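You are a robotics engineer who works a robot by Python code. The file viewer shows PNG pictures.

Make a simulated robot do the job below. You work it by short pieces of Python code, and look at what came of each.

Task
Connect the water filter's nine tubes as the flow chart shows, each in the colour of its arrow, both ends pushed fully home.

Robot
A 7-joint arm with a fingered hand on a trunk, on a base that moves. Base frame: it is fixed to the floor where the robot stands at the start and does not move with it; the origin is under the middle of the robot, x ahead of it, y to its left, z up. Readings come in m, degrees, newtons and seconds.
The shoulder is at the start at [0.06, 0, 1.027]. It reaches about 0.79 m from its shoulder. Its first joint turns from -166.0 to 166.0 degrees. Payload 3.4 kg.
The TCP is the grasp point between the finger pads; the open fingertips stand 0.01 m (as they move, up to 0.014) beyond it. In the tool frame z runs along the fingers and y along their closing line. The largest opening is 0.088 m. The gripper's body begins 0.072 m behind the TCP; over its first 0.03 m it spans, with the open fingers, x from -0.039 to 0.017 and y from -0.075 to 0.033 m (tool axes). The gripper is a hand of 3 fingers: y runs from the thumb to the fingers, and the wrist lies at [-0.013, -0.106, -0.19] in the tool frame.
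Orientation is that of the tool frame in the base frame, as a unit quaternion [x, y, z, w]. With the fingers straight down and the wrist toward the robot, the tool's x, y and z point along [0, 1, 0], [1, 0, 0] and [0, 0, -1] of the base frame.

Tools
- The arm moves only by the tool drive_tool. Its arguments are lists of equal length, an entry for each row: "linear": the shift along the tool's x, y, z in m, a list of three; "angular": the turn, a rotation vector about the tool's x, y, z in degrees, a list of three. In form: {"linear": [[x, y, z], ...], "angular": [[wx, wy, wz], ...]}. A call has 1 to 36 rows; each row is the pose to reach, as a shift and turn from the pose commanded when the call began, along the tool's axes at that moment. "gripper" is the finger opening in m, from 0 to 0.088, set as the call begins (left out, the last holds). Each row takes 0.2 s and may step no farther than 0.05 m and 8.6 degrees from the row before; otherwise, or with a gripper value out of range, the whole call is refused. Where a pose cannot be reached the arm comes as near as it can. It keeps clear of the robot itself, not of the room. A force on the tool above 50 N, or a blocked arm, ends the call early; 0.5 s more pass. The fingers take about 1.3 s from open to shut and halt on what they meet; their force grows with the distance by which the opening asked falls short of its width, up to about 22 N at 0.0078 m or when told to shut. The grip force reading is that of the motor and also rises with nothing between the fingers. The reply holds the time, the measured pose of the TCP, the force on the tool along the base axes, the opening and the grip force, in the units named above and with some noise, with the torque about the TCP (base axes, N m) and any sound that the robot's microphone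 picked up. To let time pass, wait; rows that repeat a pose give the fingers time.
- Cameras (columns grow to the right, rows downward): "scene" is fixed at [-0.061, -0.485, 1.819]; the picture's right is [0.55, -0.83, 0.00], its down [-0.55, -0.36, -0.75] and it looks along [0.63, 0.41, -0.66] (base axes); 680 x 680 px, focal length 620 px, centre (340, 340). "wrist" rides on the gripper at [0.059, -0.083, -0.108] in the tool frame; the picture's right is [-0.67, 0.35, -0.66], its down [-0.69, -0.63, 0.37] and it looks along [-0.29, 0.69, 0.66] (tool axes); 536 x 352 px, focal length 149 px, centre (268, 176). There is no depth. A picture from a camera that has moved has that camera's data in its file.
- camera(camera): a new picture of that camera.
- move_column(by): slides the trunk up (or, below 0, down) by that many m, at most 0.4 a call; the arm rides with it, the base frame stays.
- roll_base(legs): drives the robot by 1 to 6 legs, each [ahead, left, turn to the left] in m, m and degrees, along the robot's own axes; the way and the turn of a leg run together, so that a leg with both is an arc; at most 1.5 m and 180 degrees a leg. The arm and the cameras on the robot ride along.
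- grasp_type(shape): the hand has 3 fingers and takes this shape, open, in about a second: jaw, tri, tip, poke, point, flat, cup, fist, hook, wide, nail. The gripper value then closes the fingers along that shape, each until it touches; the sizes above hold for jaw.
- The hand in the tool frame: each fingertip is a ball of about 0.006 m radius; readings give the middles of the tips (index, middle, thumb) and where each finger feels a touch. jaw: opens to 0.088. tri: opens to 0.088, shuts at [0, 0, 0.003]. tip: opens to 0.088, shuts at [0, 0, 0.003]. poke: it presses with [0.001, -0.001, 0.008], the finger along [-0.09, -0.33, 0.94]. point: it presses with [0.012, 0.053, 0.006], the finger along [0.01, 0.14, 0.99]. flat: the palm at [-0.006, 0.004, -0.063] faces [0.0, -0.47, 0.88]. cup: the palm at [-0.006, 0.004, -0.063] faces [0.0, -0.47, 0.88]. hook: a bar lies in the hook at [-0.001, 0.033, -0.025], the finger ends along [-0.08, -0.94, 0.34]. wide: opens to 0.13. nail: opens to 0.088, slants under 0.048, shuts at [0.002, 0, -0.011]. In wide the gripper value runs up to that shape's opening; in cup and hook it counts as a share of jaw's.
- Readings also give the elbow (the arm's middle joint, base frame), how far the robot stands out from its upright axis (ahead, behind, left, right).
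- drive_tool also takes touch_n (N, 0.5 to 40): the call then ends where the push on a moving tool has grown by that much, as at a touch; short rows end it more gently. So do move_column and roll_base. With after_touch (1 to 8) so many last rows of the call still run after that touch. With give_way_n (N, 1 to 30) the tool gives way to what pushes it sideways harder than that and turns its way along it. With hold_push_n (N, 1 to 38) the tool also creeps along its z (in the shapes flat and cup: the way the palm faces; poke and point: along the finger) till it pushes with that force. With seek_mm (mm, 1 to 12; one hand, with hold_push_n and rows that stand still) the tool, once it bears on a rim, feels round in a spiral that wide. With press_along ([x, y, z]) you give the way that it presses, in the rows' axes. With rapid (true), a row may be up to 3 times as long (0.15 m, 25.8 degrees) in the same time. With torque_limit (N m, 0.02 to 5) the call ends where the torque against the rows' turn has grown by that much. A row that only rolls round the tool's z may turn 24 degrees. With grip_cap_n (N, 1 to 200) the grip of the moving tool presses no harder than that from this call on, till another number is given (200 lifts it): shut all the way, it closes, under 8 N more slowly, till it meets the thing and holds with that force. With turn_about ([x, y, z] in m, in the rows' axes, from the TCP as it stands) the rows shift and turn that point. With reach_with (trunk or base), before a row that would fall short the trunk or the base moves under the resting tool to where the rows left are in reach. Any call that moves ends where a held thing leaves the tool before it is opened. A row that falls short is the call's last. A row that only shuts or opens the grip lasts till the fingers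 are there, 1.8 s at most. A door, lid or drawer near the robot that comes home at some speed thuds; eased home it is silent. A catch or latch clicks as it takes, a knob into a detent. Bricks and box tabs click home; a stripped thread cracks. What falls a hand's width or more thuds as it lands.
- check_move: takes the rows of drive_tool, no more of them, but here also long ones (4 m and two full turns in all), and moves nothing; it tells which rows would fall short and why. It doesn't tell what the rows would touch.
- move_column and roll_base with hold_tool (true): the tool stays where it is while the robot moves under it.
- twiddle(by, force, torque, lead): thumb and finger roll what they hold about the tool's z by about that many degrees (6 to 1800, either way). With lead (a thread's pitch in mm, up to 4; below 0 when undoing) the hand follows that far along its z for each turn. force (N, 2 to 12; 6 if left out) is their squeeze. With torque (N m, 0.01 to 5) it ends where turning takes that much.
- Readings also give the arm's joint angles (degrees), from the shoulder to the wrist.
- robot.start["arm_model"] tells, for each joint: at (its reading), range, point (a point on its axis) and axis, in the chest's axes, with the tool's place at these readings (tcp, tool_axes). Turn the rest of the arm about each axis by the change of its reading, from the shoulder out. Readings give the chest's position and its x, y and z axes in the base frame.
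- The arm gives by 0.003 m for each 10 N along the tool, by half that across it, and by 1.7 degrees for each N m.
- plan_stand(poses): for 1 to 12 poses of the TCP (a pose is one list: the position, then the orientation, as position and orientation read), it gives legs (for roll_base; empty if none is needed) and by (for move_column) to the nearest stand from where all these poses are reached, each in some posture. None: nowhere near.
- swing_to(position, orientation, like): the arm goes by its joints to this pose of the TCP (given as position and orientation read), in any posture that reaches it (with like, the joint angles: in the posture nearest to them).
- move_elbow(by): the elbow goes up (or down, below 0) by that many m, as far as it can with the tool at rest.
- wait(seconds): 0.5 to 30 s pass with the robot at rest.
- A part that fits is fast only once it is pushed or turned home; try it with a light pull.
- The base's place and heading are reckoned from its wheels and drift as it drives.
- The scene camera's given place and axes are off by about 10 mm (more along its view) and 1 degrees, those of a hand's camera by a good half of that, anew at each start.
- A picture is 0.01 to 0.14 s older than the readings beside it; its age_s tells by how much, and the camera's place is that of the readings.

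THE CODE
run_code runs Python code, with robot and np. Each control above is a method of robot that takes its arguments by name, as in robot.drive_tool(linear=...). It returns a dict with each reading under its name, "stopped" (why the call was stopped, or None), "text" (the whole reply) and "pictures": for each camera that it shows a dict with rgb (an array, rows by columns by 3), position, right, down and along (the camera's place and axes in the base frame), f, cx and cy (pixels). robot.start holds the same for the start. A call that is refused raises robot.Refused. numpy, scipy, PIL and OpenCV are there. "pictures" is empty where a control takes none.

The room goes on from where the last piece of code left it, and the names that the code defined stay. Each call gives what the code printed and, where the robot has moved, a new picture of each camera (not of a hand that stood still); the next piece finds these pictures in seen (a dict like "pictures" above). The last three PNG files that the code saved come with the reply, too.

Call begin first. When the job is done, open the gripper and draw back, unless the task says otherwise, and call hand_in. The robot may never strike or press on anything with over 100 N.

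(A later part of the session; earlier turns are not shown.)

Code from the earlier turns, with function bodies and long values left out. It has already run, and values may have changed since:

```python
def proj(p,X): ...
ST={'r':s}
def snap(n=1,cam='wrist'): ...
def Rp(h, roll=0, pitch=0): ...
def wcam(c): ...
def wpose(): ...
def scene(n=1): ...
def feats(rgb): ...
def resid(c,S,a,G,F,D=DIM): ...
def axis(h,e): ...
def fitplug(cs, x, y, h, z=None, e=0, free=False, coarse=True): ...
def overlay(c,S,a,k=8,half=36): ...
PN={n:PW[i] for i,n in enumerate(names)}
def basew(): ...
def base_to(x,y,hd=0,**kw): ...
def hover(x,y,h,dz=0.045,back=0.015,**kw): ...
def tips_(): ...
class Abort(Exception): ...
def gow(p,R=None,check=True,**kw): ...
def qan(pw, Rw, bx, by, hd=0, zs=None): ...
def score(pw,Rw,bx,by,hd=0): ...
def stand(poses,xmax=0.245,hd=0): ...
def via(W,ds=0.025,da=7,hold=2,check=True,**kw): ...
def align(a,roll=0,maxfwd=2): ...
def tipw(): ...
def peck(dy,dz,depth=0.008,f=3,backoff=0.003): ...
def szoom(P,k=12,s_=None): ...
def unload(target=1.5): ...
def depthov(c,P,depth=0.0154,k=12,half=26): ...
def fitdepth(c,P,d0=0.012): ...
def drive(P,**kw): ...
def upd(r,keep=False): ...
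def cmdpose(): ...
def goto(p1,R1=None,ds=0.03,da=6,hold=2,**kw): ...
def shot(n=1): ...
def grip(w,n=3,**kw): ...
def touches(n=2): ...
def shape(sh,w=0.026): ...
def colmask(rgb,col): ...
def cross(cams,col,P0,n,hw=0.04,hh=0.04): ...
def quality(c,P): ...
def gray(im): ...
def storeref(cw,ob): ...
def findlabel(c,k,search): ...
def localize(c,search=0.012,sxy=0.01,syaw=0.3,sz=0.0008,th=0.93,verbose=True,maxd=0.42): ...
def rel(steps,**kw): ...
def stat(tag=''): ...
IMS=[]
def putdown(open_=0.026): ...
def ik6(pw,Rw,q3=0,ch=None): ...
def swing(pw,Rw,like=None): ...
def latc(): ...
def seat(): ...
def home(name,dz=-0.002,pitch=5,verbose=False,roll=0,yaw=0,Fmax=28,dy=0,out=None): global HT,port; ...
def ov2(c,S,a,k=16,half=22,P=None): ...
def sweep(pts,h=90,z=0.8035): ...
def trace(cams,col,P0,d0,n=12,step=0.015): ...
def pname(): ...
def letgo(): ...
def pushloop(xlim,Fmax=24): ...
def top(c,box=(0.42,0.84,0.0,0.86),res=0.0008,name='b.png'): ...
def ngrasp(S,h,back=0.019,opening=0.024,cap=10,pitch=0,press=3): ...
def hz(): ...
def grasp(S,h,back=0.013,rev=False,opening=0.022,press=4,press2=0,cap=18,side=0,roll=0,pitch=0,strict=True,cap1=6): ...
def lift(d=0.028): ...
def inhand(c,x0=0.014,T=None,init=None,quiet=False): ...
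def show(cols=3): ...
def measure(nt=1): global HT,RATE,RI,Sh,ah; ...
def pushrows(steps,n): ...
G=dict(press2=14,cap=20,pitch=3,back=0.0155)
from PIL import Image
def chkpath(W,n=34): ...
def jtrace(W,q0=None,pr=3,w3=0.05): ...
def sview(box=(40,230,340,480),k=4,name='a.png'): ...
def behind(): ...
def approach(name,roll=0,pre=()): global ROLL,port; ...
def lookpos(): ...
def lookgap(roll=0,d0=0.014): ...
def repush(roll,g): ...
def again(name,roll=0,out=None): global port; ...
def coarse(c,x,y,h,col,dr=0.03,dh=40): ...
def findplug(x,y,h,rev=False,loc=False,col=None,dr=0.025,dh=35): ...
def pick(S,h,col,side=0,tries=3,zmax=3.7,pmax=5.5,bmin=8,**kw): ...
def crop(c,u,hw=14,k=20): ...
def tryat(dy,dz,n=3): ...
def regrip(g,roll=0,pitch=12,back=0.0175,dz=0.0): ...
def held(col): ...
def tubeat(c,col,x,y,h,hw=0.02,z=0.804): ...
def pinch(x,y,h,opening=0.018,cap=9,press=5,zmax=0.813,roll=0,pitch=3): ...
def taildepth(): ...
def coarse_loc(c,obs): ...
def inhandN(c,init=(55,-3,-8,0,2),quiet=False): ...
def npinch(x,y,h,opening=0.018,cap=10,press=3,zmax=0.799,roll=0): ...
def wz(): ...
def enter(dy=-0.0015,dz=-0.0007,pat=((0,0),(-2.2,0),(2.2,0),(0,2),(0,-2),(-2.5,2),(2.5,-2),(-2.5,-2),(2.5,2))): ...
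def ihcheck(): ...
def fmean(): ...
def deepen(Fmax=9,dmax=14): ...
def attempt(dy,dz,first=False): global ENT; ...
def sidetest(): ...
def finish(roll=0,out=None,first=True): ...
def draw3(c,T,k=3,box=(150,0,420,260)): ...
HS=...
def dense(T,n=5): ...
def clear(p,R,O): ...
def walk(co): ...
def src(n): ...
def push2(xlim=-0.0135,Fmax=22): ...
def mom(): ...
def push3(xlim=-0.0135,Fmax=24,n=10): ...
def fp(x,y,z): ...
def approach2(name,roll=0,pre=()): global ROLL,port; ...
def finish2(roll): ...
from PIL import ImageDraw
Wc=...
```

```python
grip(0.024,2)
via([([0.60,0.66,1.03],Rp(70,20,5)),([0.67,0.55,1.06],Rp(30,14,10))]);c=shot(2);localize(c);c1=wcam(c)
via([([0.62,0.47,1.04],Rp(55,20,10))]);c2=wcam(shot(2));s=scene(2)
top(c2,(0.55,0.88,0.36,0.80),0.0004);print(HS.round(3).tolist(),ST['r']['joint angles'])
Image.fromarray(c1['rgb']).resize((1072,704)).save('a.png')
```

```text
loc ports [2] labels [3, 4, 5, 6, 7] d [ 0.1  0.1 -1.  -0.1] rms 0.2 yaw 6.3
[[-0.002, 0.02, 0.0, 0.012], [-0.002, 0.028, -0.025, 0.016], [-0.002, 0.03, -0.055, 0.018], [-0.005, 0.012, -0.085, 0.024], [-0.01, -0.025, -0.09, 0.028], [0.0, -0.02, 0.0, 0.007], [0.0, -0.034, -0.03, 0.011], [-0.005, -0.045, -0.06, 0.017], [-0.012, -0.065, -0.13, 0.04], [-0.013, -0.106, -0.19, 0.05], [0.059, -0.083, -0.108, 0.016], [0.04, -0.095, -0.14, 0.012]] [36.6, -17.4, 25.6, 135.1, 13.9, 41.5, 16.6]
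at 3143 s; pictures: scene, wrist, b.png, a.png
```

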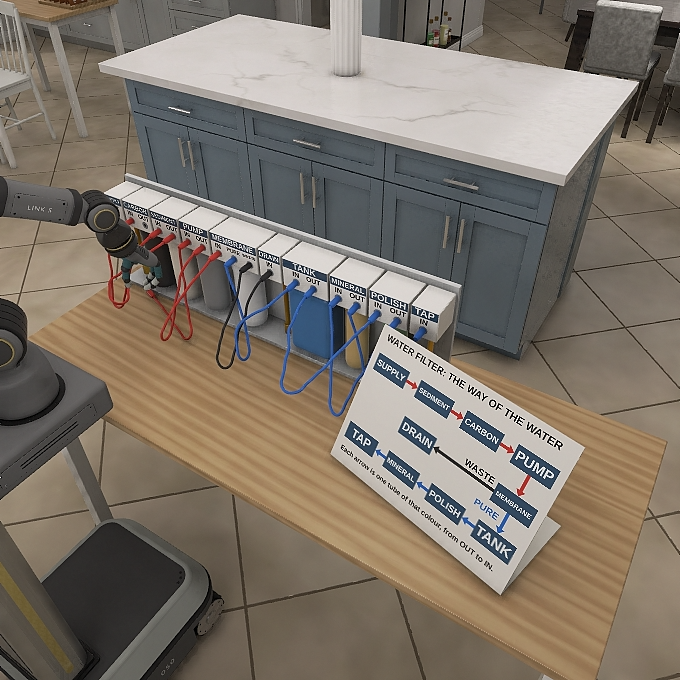

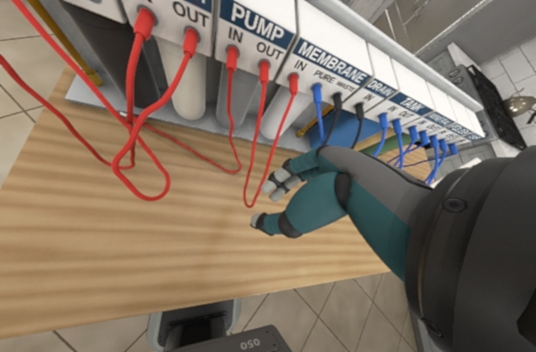

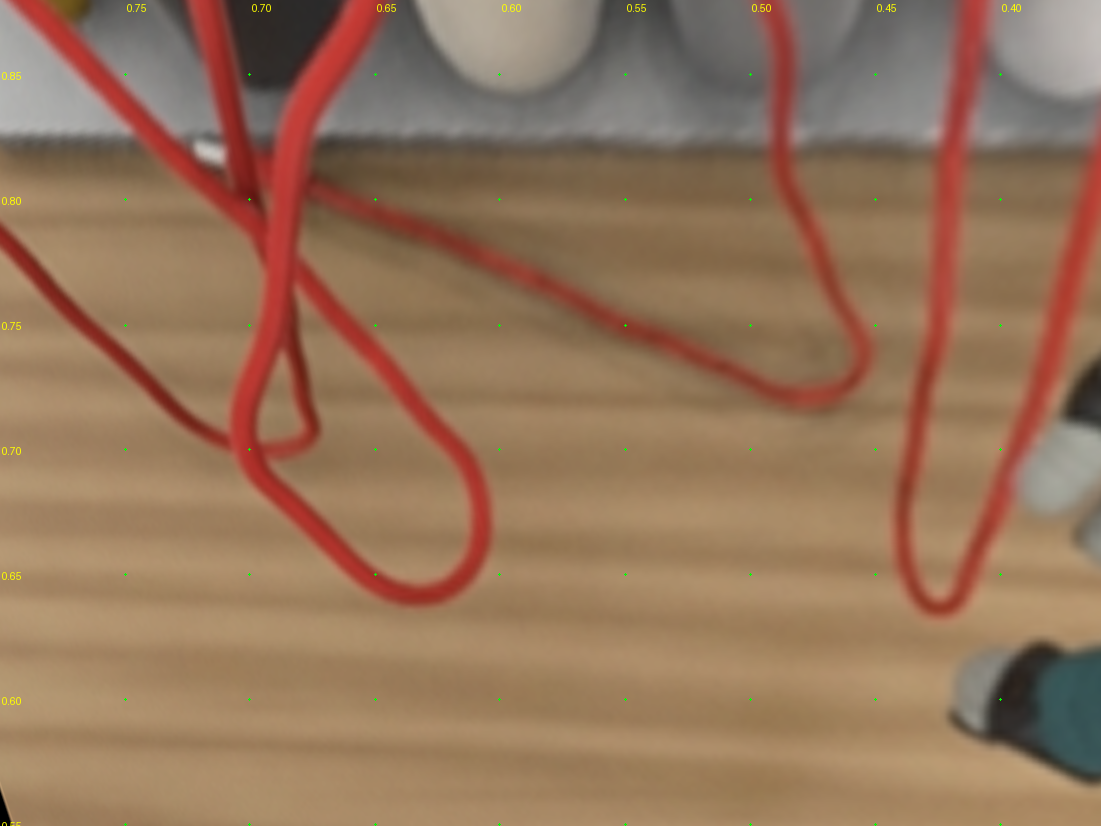

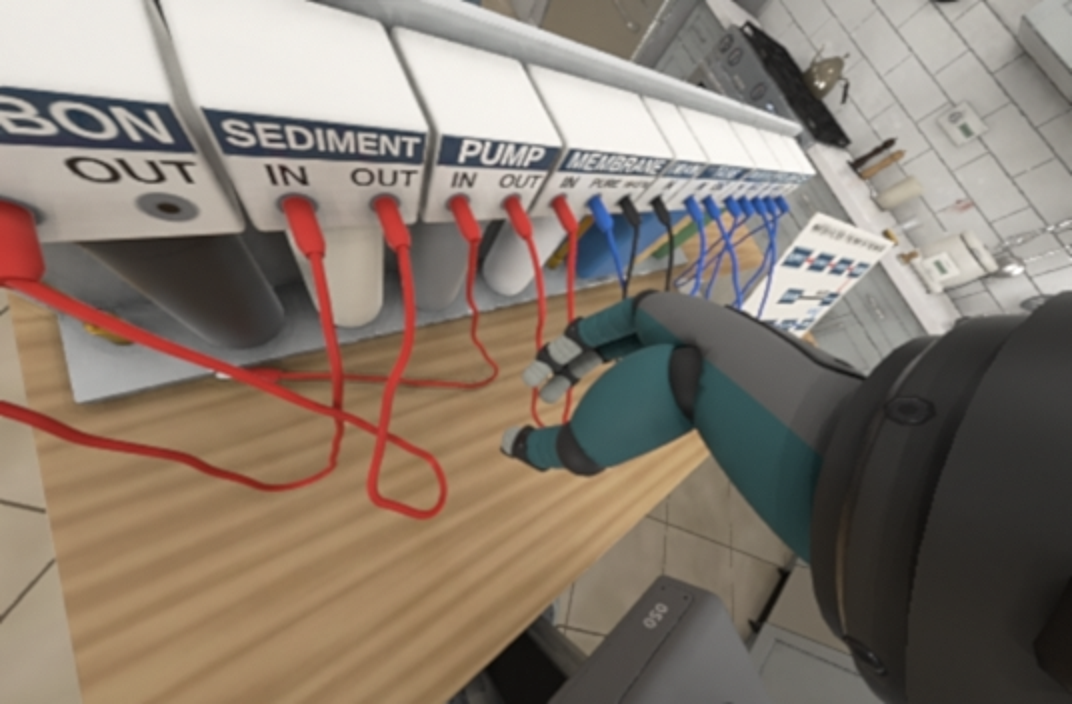

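```python
cams=[c1,c2,s]
T1=trace(cams,'r',PN['SED_O']+[-0.036,0,0],[-1,0.2,-0.4],n=14);T2=trace(cams,'r',PN['CAR_I']+[-0.036,0,0],[-0.5,-0.4,-0.8],n=16)
T3=trace(cams,'r',PN['SED_I']+[-0.036,0,0],[-1,0.2,-0.5],n=15);T4=trace(cams,'r',PN['SUP_O']+[-0.036,0,0],[-0.5,-0.2,-0.8],n=15)
T5=trace([c2,s],'r',PN['PUM_O']+[-0.036,0,0],[-1,0,-0.5],n=15);T6=trace([c2,s],'r',PN['MEM_I']+[-0.036,0,0],[-0.8,0,-0.6],n=15)
T7=trace(cams,'r',PN['PUM_I']+[-0.036,0,0],[-0.4,-0.2,-0.9],n=29)
for T in (T5,T6,T7):print(T[::2].round(3).tolist())
im=Image.fromarray(c2['rgb']).resize((1072,704));d=ImageDraw.Draw(im)
for T,col in zip((T1,T2,T3,T4,T5,T6,T7),('lime','yellow','cyan','white','lime','yellow','cyan')):
    for p in T:u=proj(c2,p)*2+0.5;d.ellipse([u[0]-2,u[1]-2,u[0]+2,u[1]+2],fill=col)
im.save('a.png')
O=np.vstack([T1,T2,T3,T4,T5,T6,T7[:13]])
res_=[]
for y in (0.55,0.58,0.61,0.64,0.67):
    x=0.75+(y-0.55)*0.43+0.012;best=None
    for h in range(60,141,10):
        for roll in (0,-10,-20,-28):
            for pit in (-15,0,15):
                R=Rp(h,roll,pit);cl=[clear(np.array([x-dx,y,0.81]),R,O) for dx in (0,0.04,0.08,0.12)];v=min(k[0] for k in cl)
                if cl[0][3]>0 and (best is None or v>best[0]):best=(round(v,3),h,roll,pit,[k[1] for k in cl])
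    print(y,round(x,3),best)
```

```text
[[0.789, 0.474, 1.022], [0.761, 0.47, 1.011], [0.737, 0.47, 0.993], [0.721, 0.466, 0.965], [0.7, 0.462, 0.944], [0.687, 0.459, 0.915], [0.67, 0.457, 0.891], [0.646, 0.455, 0.871]]
[[0.789, 0.424, 1.022], [0.766, 0.428, 1.003], [0.739, 0.433, 0.99], [0.713, 0.437, 0.975], [0.686, 0.441, 0.963], [0.669, 0.438, 0.932], [0.653, 0.437, 0.906], [0.631, 0.444, 0.885]]
[[0.789, 0.52, 1.022], [0.787, 0.515, 0.991], [0.78, 0.512, 0.962], [0.771, 0.501, 0.935], [0.763, 0.499, 0.905], [0.754, 0.487, 0.878], [0.74, 0.473, 0.855], [0.726, 0.46, 0.831], [0.707, 0.465, 0.803], [0.691, 0.463, 0.778], [0.675, 0.461, 0.753], [0.659, 0.46, 0.727], [0.643, 0.458, 0.702], [0.627, 0.456, 0.677], [0.611, 0.455, 0.651]]
0.55 0.762 (np.float64(0.022), 100, -28, 0, [8, 8, 3, 3])
0.58 0.775 (np.float64(0.013), 100, -28, 15, [10, 8, 3, 3])
0.61 0.788 (np.float64(0.012), 110, -28, 15, [9, 10, 8, 3])
0.64 0.801 (np.float64(-0.016), 140, -28, -15, [9, 3, 8, 4])
0.67 0.814 None
at 3143 s; pictures: a.png
```

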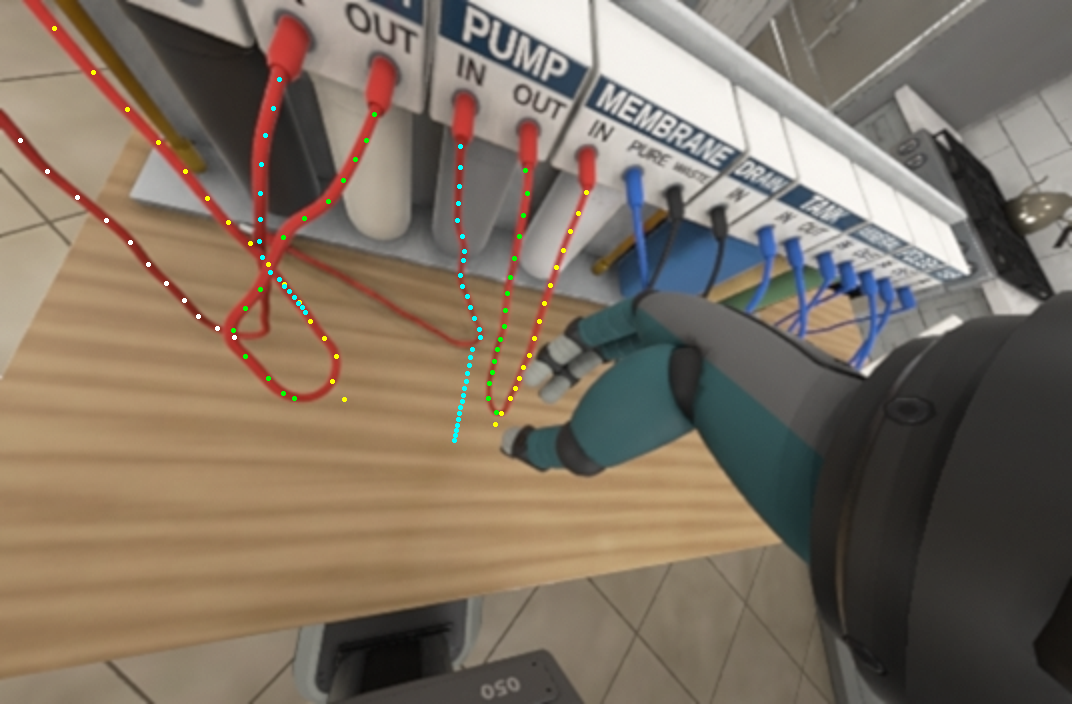

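```python
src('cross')
for y in (0.55,0.61,0.65):print(y,cross([c1,c2,s],'r',np.array([0.75+(y-0.55)*0.43,y,0.812]),np.array([0,1.,0]),0.015,0.015))
via([([0.66,0.47,1.06],Rp(50,15,10))])
base_to(0.17,0.486)
via([([0.63,0.54,1.06],Rp(30,14,10))]);c=shot(2);localize(c);print(basew())
RP=Rp(110,-28,15);offp=RP@np.array([0.0016,0.0008,0.0017])
pts=[(0.58,0.56,0.86),(0.62,0.58,0.835),(0.67,0.61,0.83),(0.73,0.61,0.83),(0.792,0.61,0.83),(0.792,0.61,0.809),(0.70,0.61,0.809),(0.66,0.60,0.809),(0.62,0.59,0.809)]
for p in pts:print(p,np.round(clear(fp(*p),RP,O),3))
W=[([0.57,0.54,1.0],Rp(80,10,10)),([0.565,0.55,0.90],Rp(105,-15,12))]+[(fp(*p),RP) for p in pts]
print(chkpath(W)[:300]);jtrace(W,ST['r']['joint angles'],6)
```

```text
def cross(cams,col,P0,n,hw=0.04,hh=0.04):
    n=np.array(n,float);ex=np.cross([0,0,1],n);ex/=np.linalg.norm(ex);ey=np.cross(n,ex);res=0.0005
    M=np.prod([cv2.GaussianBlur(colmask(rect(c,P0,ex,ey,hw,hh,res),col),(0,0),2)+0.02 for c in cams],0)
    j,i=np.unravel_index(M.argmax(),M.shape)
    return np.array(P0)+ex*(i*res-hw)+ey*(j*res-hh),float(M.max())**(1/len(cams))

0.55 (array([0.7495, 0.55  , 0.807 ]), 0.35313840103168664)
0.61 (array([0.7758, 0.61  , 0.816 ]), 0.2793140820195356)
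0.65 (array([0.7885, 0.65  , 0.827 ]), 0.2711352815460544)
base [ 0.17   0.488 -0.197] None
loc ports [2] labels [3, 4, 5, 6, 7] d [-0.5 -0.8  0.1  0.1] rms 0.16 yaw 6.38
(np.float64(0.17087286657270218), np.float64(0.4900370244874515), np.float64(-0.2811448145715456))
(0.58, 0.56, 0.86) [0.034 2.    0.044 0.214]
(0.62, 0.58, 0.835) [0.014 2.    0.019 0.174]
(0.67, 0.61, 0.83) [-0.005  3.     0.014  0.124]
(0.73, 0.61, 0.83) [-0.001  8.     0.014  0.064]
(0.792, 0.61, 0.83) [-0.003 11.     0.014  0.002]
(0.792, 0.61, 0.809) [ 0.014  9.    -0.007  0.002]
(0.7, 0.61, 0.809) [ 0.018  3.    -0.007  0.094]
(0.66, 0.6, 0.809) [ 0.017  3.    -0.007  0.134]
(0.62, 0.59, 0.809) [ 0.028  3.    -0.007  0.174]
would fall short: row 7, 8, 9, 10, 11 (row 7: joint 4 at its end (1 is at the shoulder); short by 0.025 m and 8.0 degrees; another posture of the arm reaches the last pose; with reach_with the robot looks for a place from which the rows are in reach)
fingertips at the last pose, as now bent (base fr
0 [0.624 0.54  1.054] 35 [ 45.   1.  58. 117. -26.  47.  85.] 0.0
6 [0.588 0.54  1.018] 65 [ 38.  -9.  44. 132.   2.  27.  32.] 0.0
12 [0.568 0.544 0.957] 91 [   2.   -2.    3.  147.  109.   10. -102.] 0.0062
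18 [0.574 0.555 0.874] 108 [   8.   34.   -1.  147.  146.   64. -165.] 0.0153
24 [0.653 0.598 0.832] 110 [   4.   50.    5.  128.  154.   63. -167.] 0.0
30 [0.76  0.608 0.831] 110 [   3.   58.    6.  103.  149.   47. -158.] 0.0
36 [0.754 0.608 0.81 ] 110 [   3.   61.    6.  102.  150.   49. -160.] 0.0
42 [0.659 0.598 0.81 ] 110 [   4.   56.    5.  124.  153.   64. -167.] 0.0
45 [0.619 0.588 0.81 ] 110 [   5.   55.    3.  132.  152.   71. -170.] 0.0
at 3147 s; pictures: scene, wrist
```

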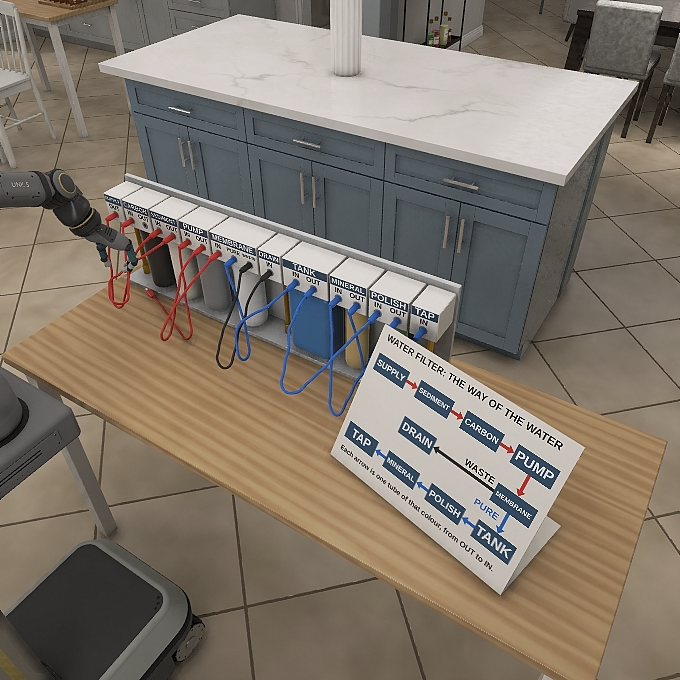

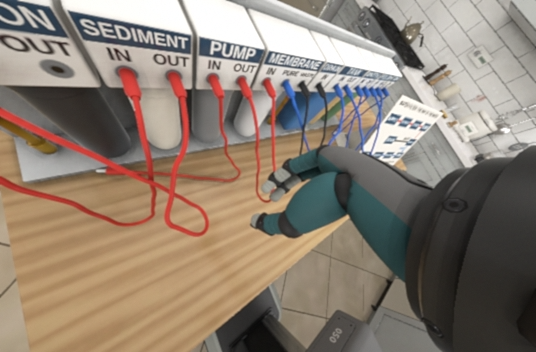

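```python
via([([0.68,0.54,1.07],Rp(45,14,10))])
base_to(0.115,0.49);c=shot(2);localize(c);print(basew())
upd(robot.grasp_type(shape='poke'),True)
RP=Rp(110,-26,12);offp=RP@np.array([0.0016,0.0008,0.0017])
pts=[(0.61,0.56,0.84),(0.67,0.585,0.826),(0.73,0.60,0.826),(0.77,0.605,0.83)]
for p in pts+[(0.79,0.605,0.826),(0.79,0.605,0.809)]:print(p,np.round(clear(fp(*p),RP,O),3))
W=[([0.58,0.53,1.0],Rp(85,10,10)),([0.575,0.535,0.90],Rp(105,-8,10))]+[(fp(*p),RP,0.015) for p in pts]
print(chkpath(W)[:300]);jtrace(W,ST['r']['joint angles'],6)
```

```text
base [ 0.118  0.487 -0.281] None
loc ports [2] labels [2, 3, 4, 5, 6, 7] d [ 0.9  1.1  0.4 -0.2] rms 0.38 yaw 6.16
(np.float64(0.11745219978855945), np.float64(0.48305916995634807), np.float64(-0.05894568710006087))
(0.61, 0.56, 0.84) [0.02  2.    0.024 0.183]
(0.67, 0.585, 0.826) [0.01  3.    0.01  0.123]
(0.73, 0.6, 0.826) [0.003 8.    0.01  0.063]
(0.77, 0.605, 0.83) [-0.009 10.     0.014  0.023]
(0.79, 0.605, 0.826) [-0.002 11.     0.01   0.003]
(0.79, 0.605, 0.809) [ 0.012 11.    -0.007  0.003]
every row is in reach
fingertips at the last pose, as now bent (base frame): [[0.718, 0.654, 0.83], [0.703, 0.629, 0.859], [0.7, 0.647, 0.861]]
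0 [0.618 0.539 1.062] 50 [ 43.  15.  58. 106. -34.  47.  73.] 0.0
6 [0.585 0.531 1.009] 80 [ 63.  17.  70. 120. -28.  28.  37.] 0.0
12 [0.576 0.534 0.917] 102 [ 39.  22.  37. 134. -41. -13.  26.] 0.0
18 [0.624 0.564 0.837] 110 [ 26.  52.  21. 123. -33. -49.   2.] 0.0
24 [0.714 0.594 0.827] 110 [ 19.  62.  23. 101. -32. -36.   5.] 0.0
28 [0.769 0.603 0.831] 110 [ 17.  68.  25.  85. -36. -27.  10.] 0.0
at 3152 s; pictures: scene, wrist
```

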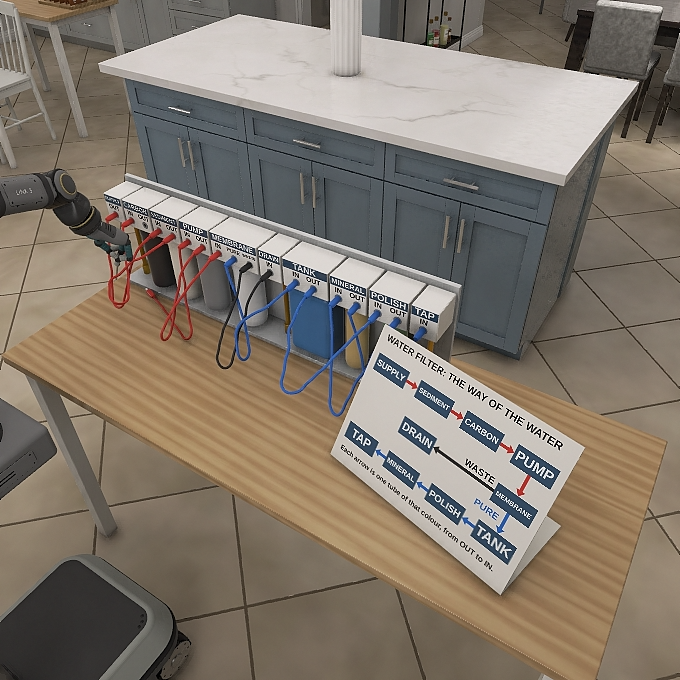

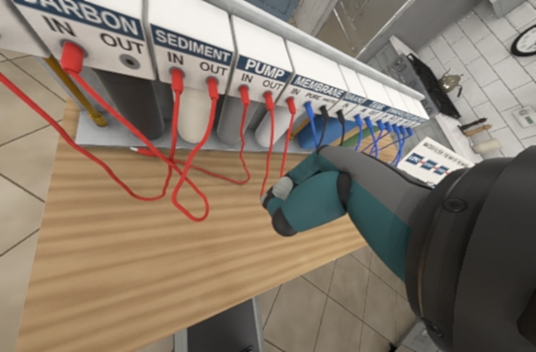

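```python
via(W[:2]);via(W[2:-2]+[(fp(0.74,0.598,0.822),RP,0.015)],touch_n=4,check=False)
c3=wcam(shot(2));print(cross([c1,c2,c3,s],'r',np.array([0.773,0.60,0.812]),np.array([0,1.,0]),0.015,0.012),ST['r']['wrist_force'])
sview((60,200,260,380),5,'b.png')
```

```text
(array([0.7725, 0.6   , 0.8125]), 0.12831521935273188) [-0.7, 0.3, 0.1]
at 3164 s; pictures: scene, wrist, b.png
```

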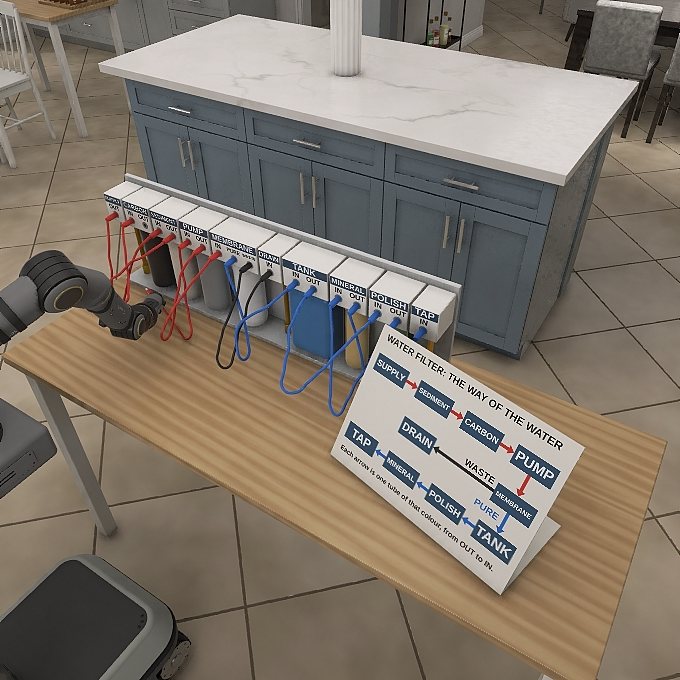

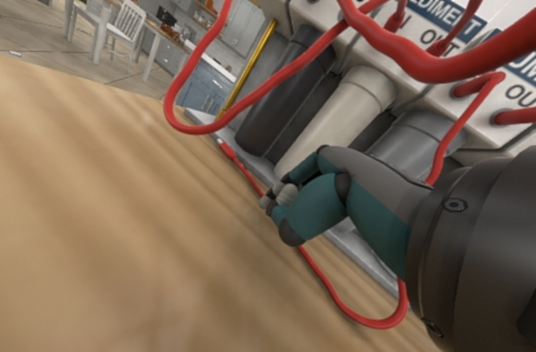

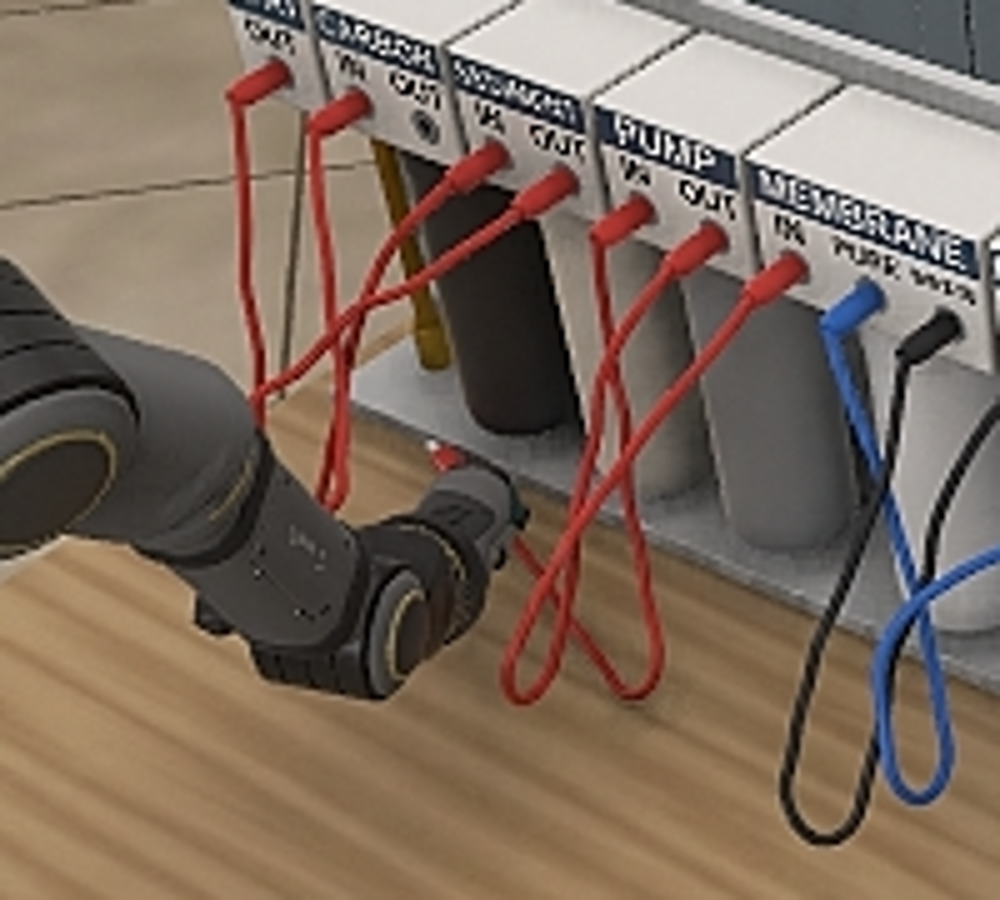

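```python
via([(fp(0.76,0.60,0.826),RP,0.008),(fp(0.792,0.602,0.824),RP,0.008)],touch_n=4,check=False)
r=gow(fp(0.792,0.602,0.8075),RP,ds=0.002,touch_n=2.5,hold=1,check=False);tipz=(wpose()[0]+offp);print(tipz,r['stopped']);wz()
z=max(0.8085,tipz[2]+0.0008) if r['stopped'] else 0.8085
if z<0.813:
    via([(fp(0.75,0.612,z),RP,0.005),(fp(0.71,0.62,z),RP,0.005)],check=False,touch_n=6);wz()
show();sview((60,200,260,380),5,'b.png')
```

```text
[0.7927 0.6003 0.8077] None
at 3174 s; pictures: scene, wrist, a.png, b.png
```

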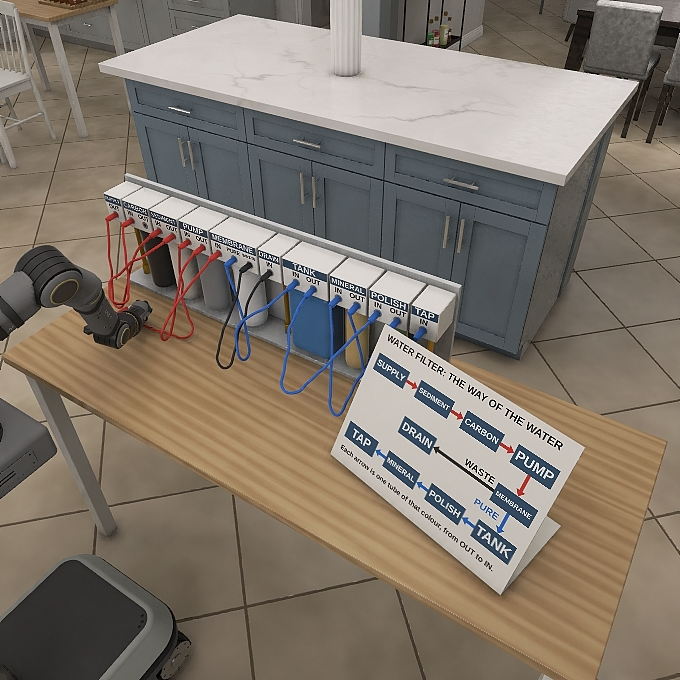

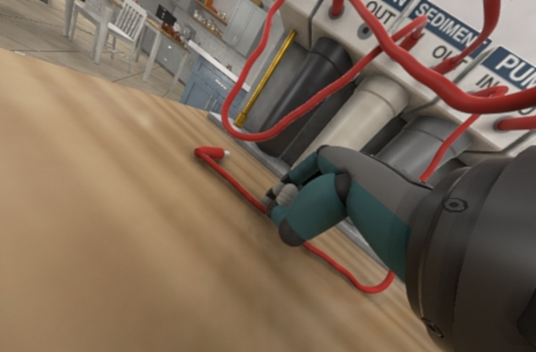

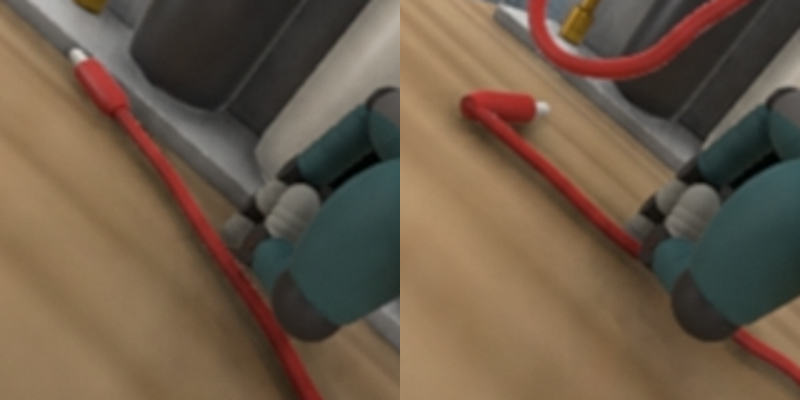

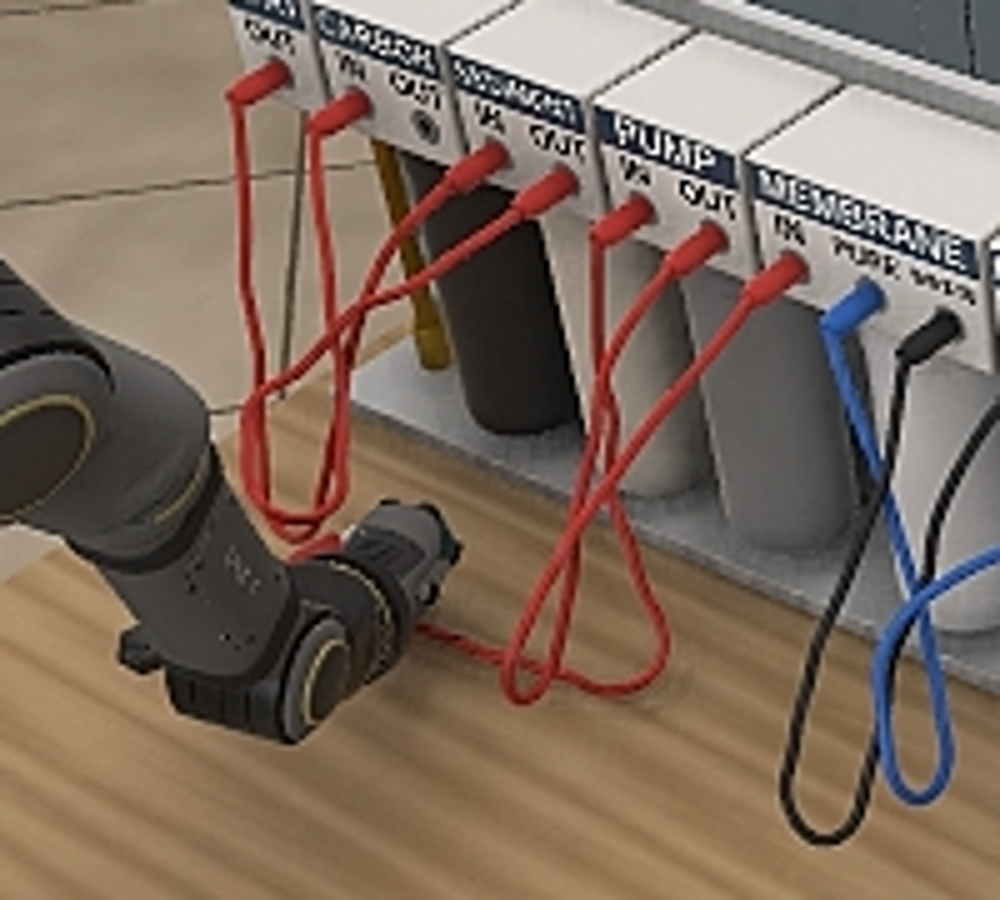

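```python
via([(fp(0.66,0.62,z),RP,0.005),(fp(0.615,0.61,z),RP,0.005)],check=False,touch_n=6);wz()
via([(fp(0.62,0.612,z+0.003),RP,0.002),(fp(0.622,0.613,0.83),RP,0.004)],check=False);wz()
via([([0.58,0.62,0.85],Rp(105,-15,8),0.015),([0.565,0.66,0.92],Rp(100,0,0))])
shape('tri',0.022);c=wcam(shot(2));top(c,(0.48,0.84,0.42,0.84),0.0004);show()
```

```text
at 3188 s; pictures: scene, wrist, b.png, a.png
```

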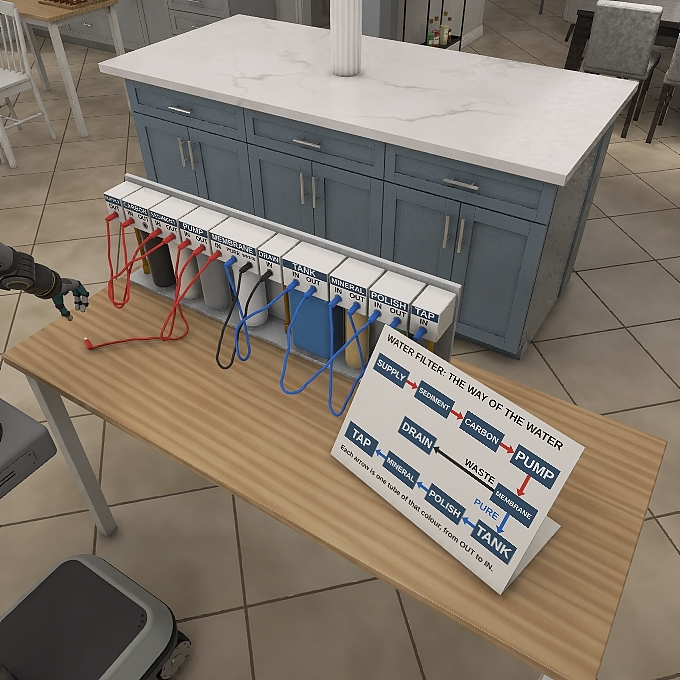

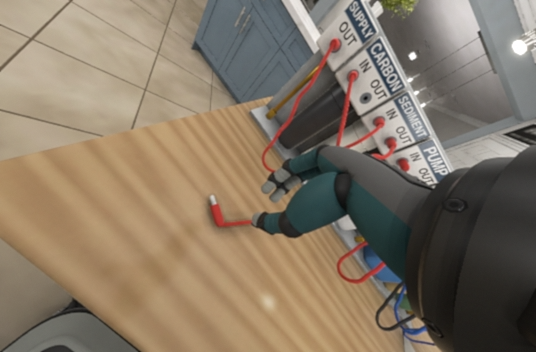

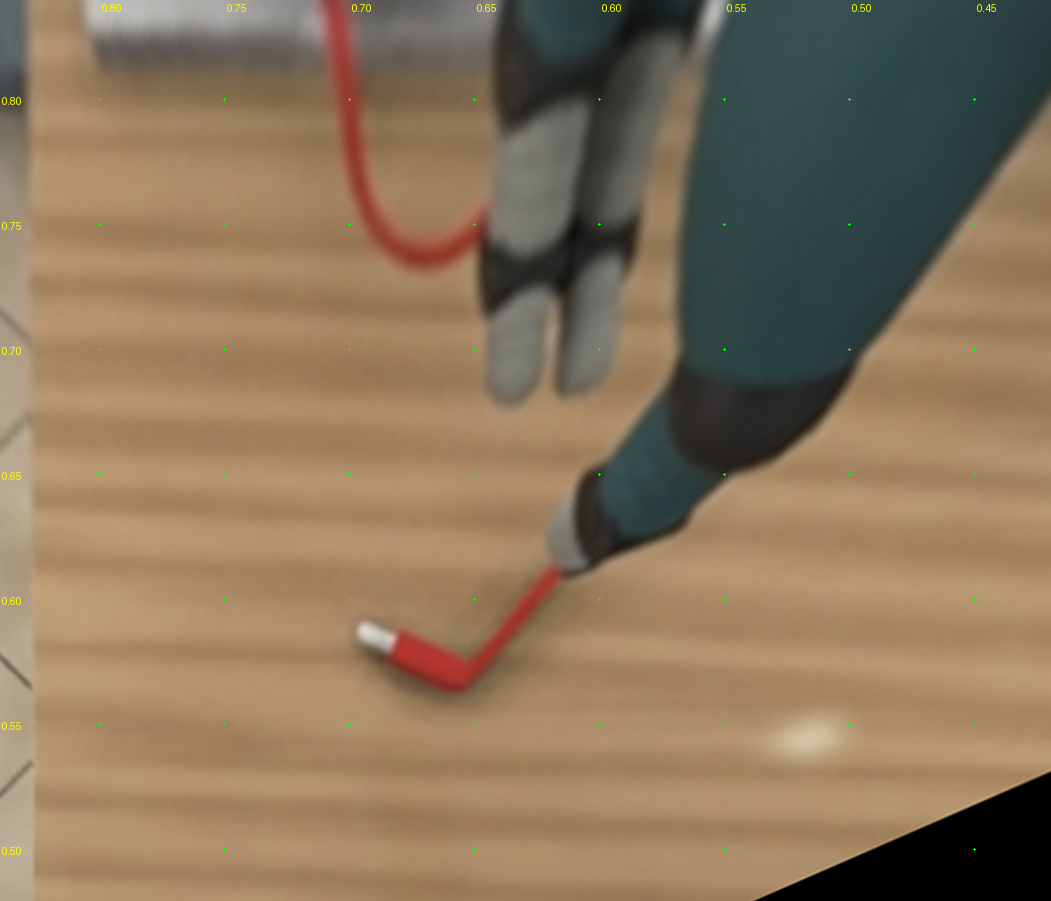

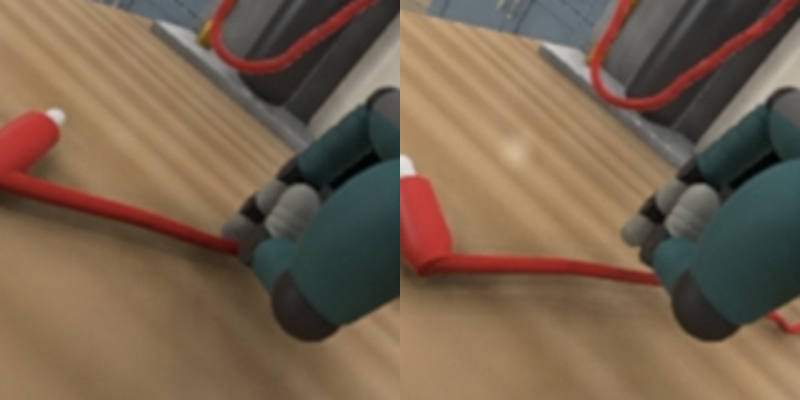

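```python
via([([0.56,0.60,1.07],Rp(55,15,8)),([0.545,0.57,1.08],Rp(35,14,10))])
base_to(0.255,0.485);print(wpose()[0],ST['r']['joint angles'])
P=np.array([0.685,0.57,1.07]);R=Rp(30,14,10)
if abs(ST['r']['joint angles'][2])>35:swing(P,R,ik6(P,R,0))
else:via([(P,R)])
c=shot(2);localize(c,search=0.016,sxy=0.02,syaw=0.5);print(basew(),ST['r']['joint angles'])
W=[([0.60,0.68,1.05],Rp(60,18,5)),([0.575,0.68,0.95],Rp(67,12,0)),([0.57,0.655,0.85],Rp(67,0,0))]
Wc=[([0.577,0.668,0.835],Rp(67,0,3)),([0.575,0.63,0.90],Rp(55,12,6)),([0.59,0.545,1.0],Rp(32,18,10)),([0.66,0.55,1.06],Rp(12,14,10)),([0.72,0.62,1.06],Rp(0,13,10)),([0.725,0.6655,1.028],Rp(0,13,10)),([0.813,0.6655,1.022],Rp(0,13,0))]
print(chkpath(W)[:200]);jtrace(W+Wc,ST['r']['joint angles'],6)
```

```text
base [0.247 0.487 0.341] None
[0.6789 0.5742 1.0804] [-13.3, -3.9, 5.9, 116.9, 155.9, -53.7, -91.8]
loc ports [2] labels [2, 3, 4, 5] d [-1.6  1.8 -0.5  0.4] rms 0.38 yaw 6.51
(np.float64(0.24807740148908855), np.float64(0.48828076426665723), np.float64(-0.013745902797494658)) [-13.0, -1.9, 6.1, 116.8, 154.1, -53.4, -85.4]
every row is in reach
fingertips at the last pose, as now bent (base frame): [[0.526, 0.684, 0.847], [0.522, 0.671, 0.847], [0.49, 0.687, 0.848]]
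0 [0.675 0.583 1.068] 34 [-14.  -3.   7. 119. 155. -53. -87.] 0.0
6 [0.611 0.666 1.053] 56 [ -22.   -6.   13.  123.  161.  -52. -100.] 0.0
12 [0.579 0.68  0.967] 66 [-26.   3.  19. 133. 143. -41. -84.] 0.0
18 [0.571 0.659 0.867] 67 [-37.  22.  13. 140.  97. -38. -31.] 0.0
24 [0.575 0.64  0.884] 58 [-30.  14.  12. 144. 105. -29. -37.] 0.0001
30 [0.586 0.569 0.971] 39 [-18. -11.   5. 146. 149. -34. -79.] 0.0
36 [0.646 0.549 1.048] 16 [-14.  -7.   5. 126. 153. -55. -70.] 0.0
42 [0.72 0.62 1.06] 0 [-20.  17.  10.  96. 150. -73. -48.] 0.0
48 [0.778 0.665 1.024] 0 [-22.  40.  10.  68. 151. -83. -52.] 0.0
50 [0.813 0.666 1.022] 0 [-22.  55.  10.  43. 151. -94. -61.] 0.0
at 3194 s; pictures: scene, wrist
```

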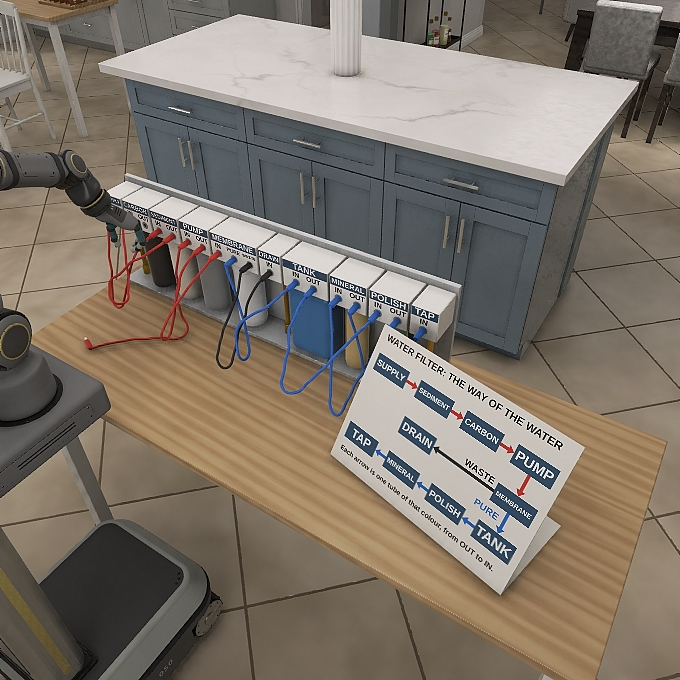

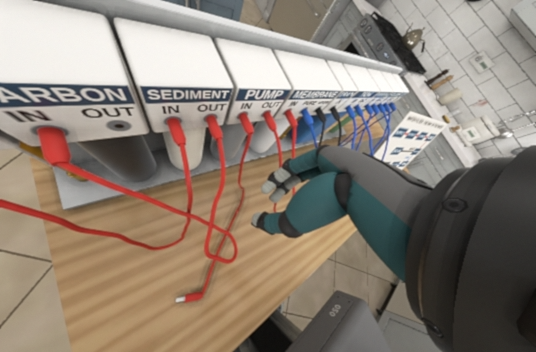

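```python
via(W)
S,h=findplug(0.583,0.682,67,col='r')
g=dict(G);g['back']=0.0163;g['press2']=18
grasp(S,h,strict=False,**g);lift();T=touches(1);ihc=inhand(snap(),x0=0.016,T=T);IMS.append(ihc[2]);print(T,ST['r']['width'])
show();print(ST['r']['joint angles'])
Wc=[([0.585,0.63,0.90],Rp(55,14,6)),([0.60,0.55,1.0],Rp(32,20,10)),([0.66,0.55,1.06],Rp(12,14,10)),([0.72,0.62,1.06],Rp(0,13,10)),([0.725,0.6655,1.028],Rp(0,13,10)),([0.813,0.6655,1.022],Rp(0,13,0))]
print(chkpath(Wc)[:300])
```

```text
coarse 1.41 [0.5821 0.6825 0.8081] 62
plug [0.5825 0.6837 0.8081] 64.4 0.92
dz 0.9 -> 1.0 Fz 17 shut 0.0108 20.6 [[5.6, 8.2, 3.0], [-8.8, 8.2, 4.3], [1.6, -7.6, 5.0]]
t 3206.7 inhand: back 13.7 y 0.9 z 2.3 yaw 2.3 pitch 2.6 score 0.05 tip [29.1  2.1  3.6]
[[ 5.9   8.2   3.3 ]
 [-8.55  6.7   2.9 ]
 [ 0.15 -5.85  2.15]] 0.0102
[-40.1, 31.5, 11.6, 137.1, 86.8, -40.7, -15.4]
every row is in reach
fingertips at the last pose, as now bent (base frame): [[0.755, 0.71, 1.016], [0.741, 0.709, 1.016], [0.747, 0.73, 1.021]]
at 3207 s; pictures: scene, wrist, a.png
```

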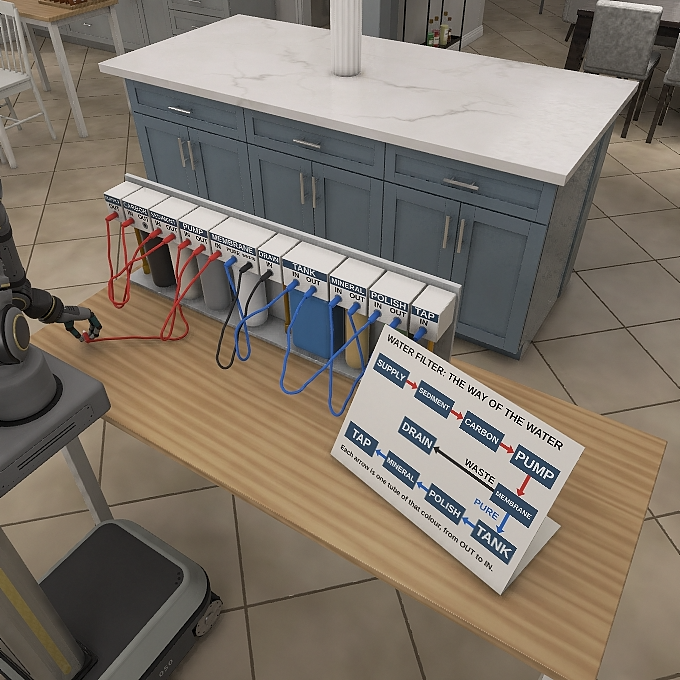

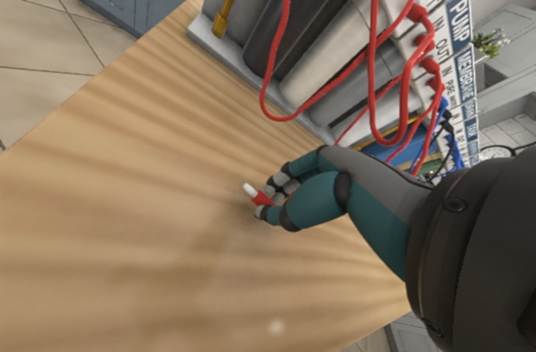

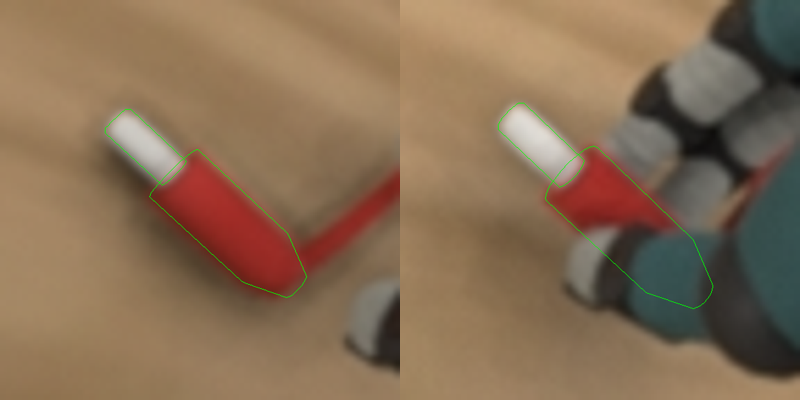

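```python
via([([0.59,0.675,0.828],Rp(100,0,3),0.01)]);putdown()
p=wpose()[0]+axis(100,0)*0.014
S,h=findplug(p[0],p[1],100,col='r')
g=dict(G);g['back']=0.0172;g['press2']=16
grasp(S,h,strict=False,**g);lift();T=touches(1);ihc=inhand(snap(),x0=0.016,T=T);IMS.append(ihc[2]);print(T,ST['r']['width'])
show();print(ST['r']['joint angles'])
```

```text
coarse 1.24 [0.609  0.6997 0.8081] 125
plug [0.608  0.7009 0.8081] 125.4 0.97
Traceback (most recent call last):
  File "code309", line 5, in <module>
    grasp(S,h,strict=False,**g);lift();T=touches(1);ihc=inhand(snap(),x0=0.016,T=T);IMS.append(ihc[2]);print(T,ST['r']['width'])
    ~~~~~^^^^^^^^^^^^^^^^^^^^^^
  File "code85", line 12, in grasp
    gow([P[0],P[1],0.85],R);raise Abort('fingers landed on something %.4f'%dz)
                            ^^^^^^^^^^^^^^^^^^^^^^^^^^^^^^^^^^^^^^^^^^^^^^^^^^
Abort: fingers landed on something 0.0136
at 3221 s; pictures: scene, wrist
```

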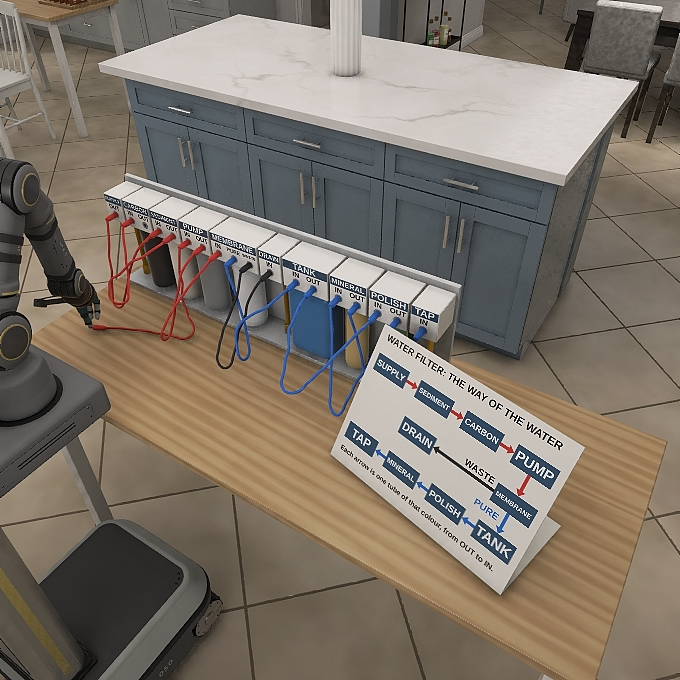

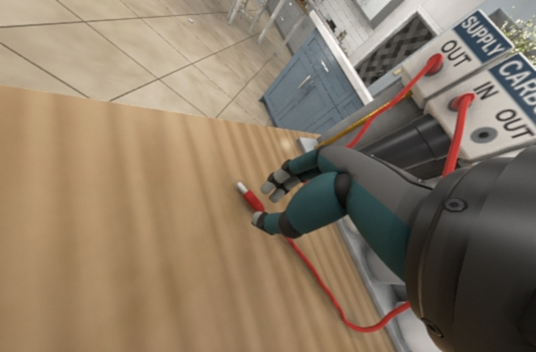

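```python
IMS.clear()
via([([0.625,0.68,0.85],Rp(122,0,0))])
for k in range(2):
    c=wcam(shot(2));sc,P,h=coarse(c,0.62,0.71,120,'r');S,h,e,rm=fitplug([c],P[0],P[1],h);print(ST['r']['time'],sc,S,h,rm)
    if k==0:upd(robot.wait(seconds=2))
IMS.append(overlay(c,S,axis(h,e)));show();top(c,(0.52,0.80,0.48,0.82),0.0004)
```

```text
3226.5 2.4190897014113294e-17 [0.6256 0.7335 0.8081] 86.81213454988341 0.17172985404172467
3230.5 1.3089044623965543e-17 [0.6175 0.7198 0.8081] 182.73242222238352 0.21885482175842993
at 3231 s; pictures: scene, wrist, a.png, b.png
```

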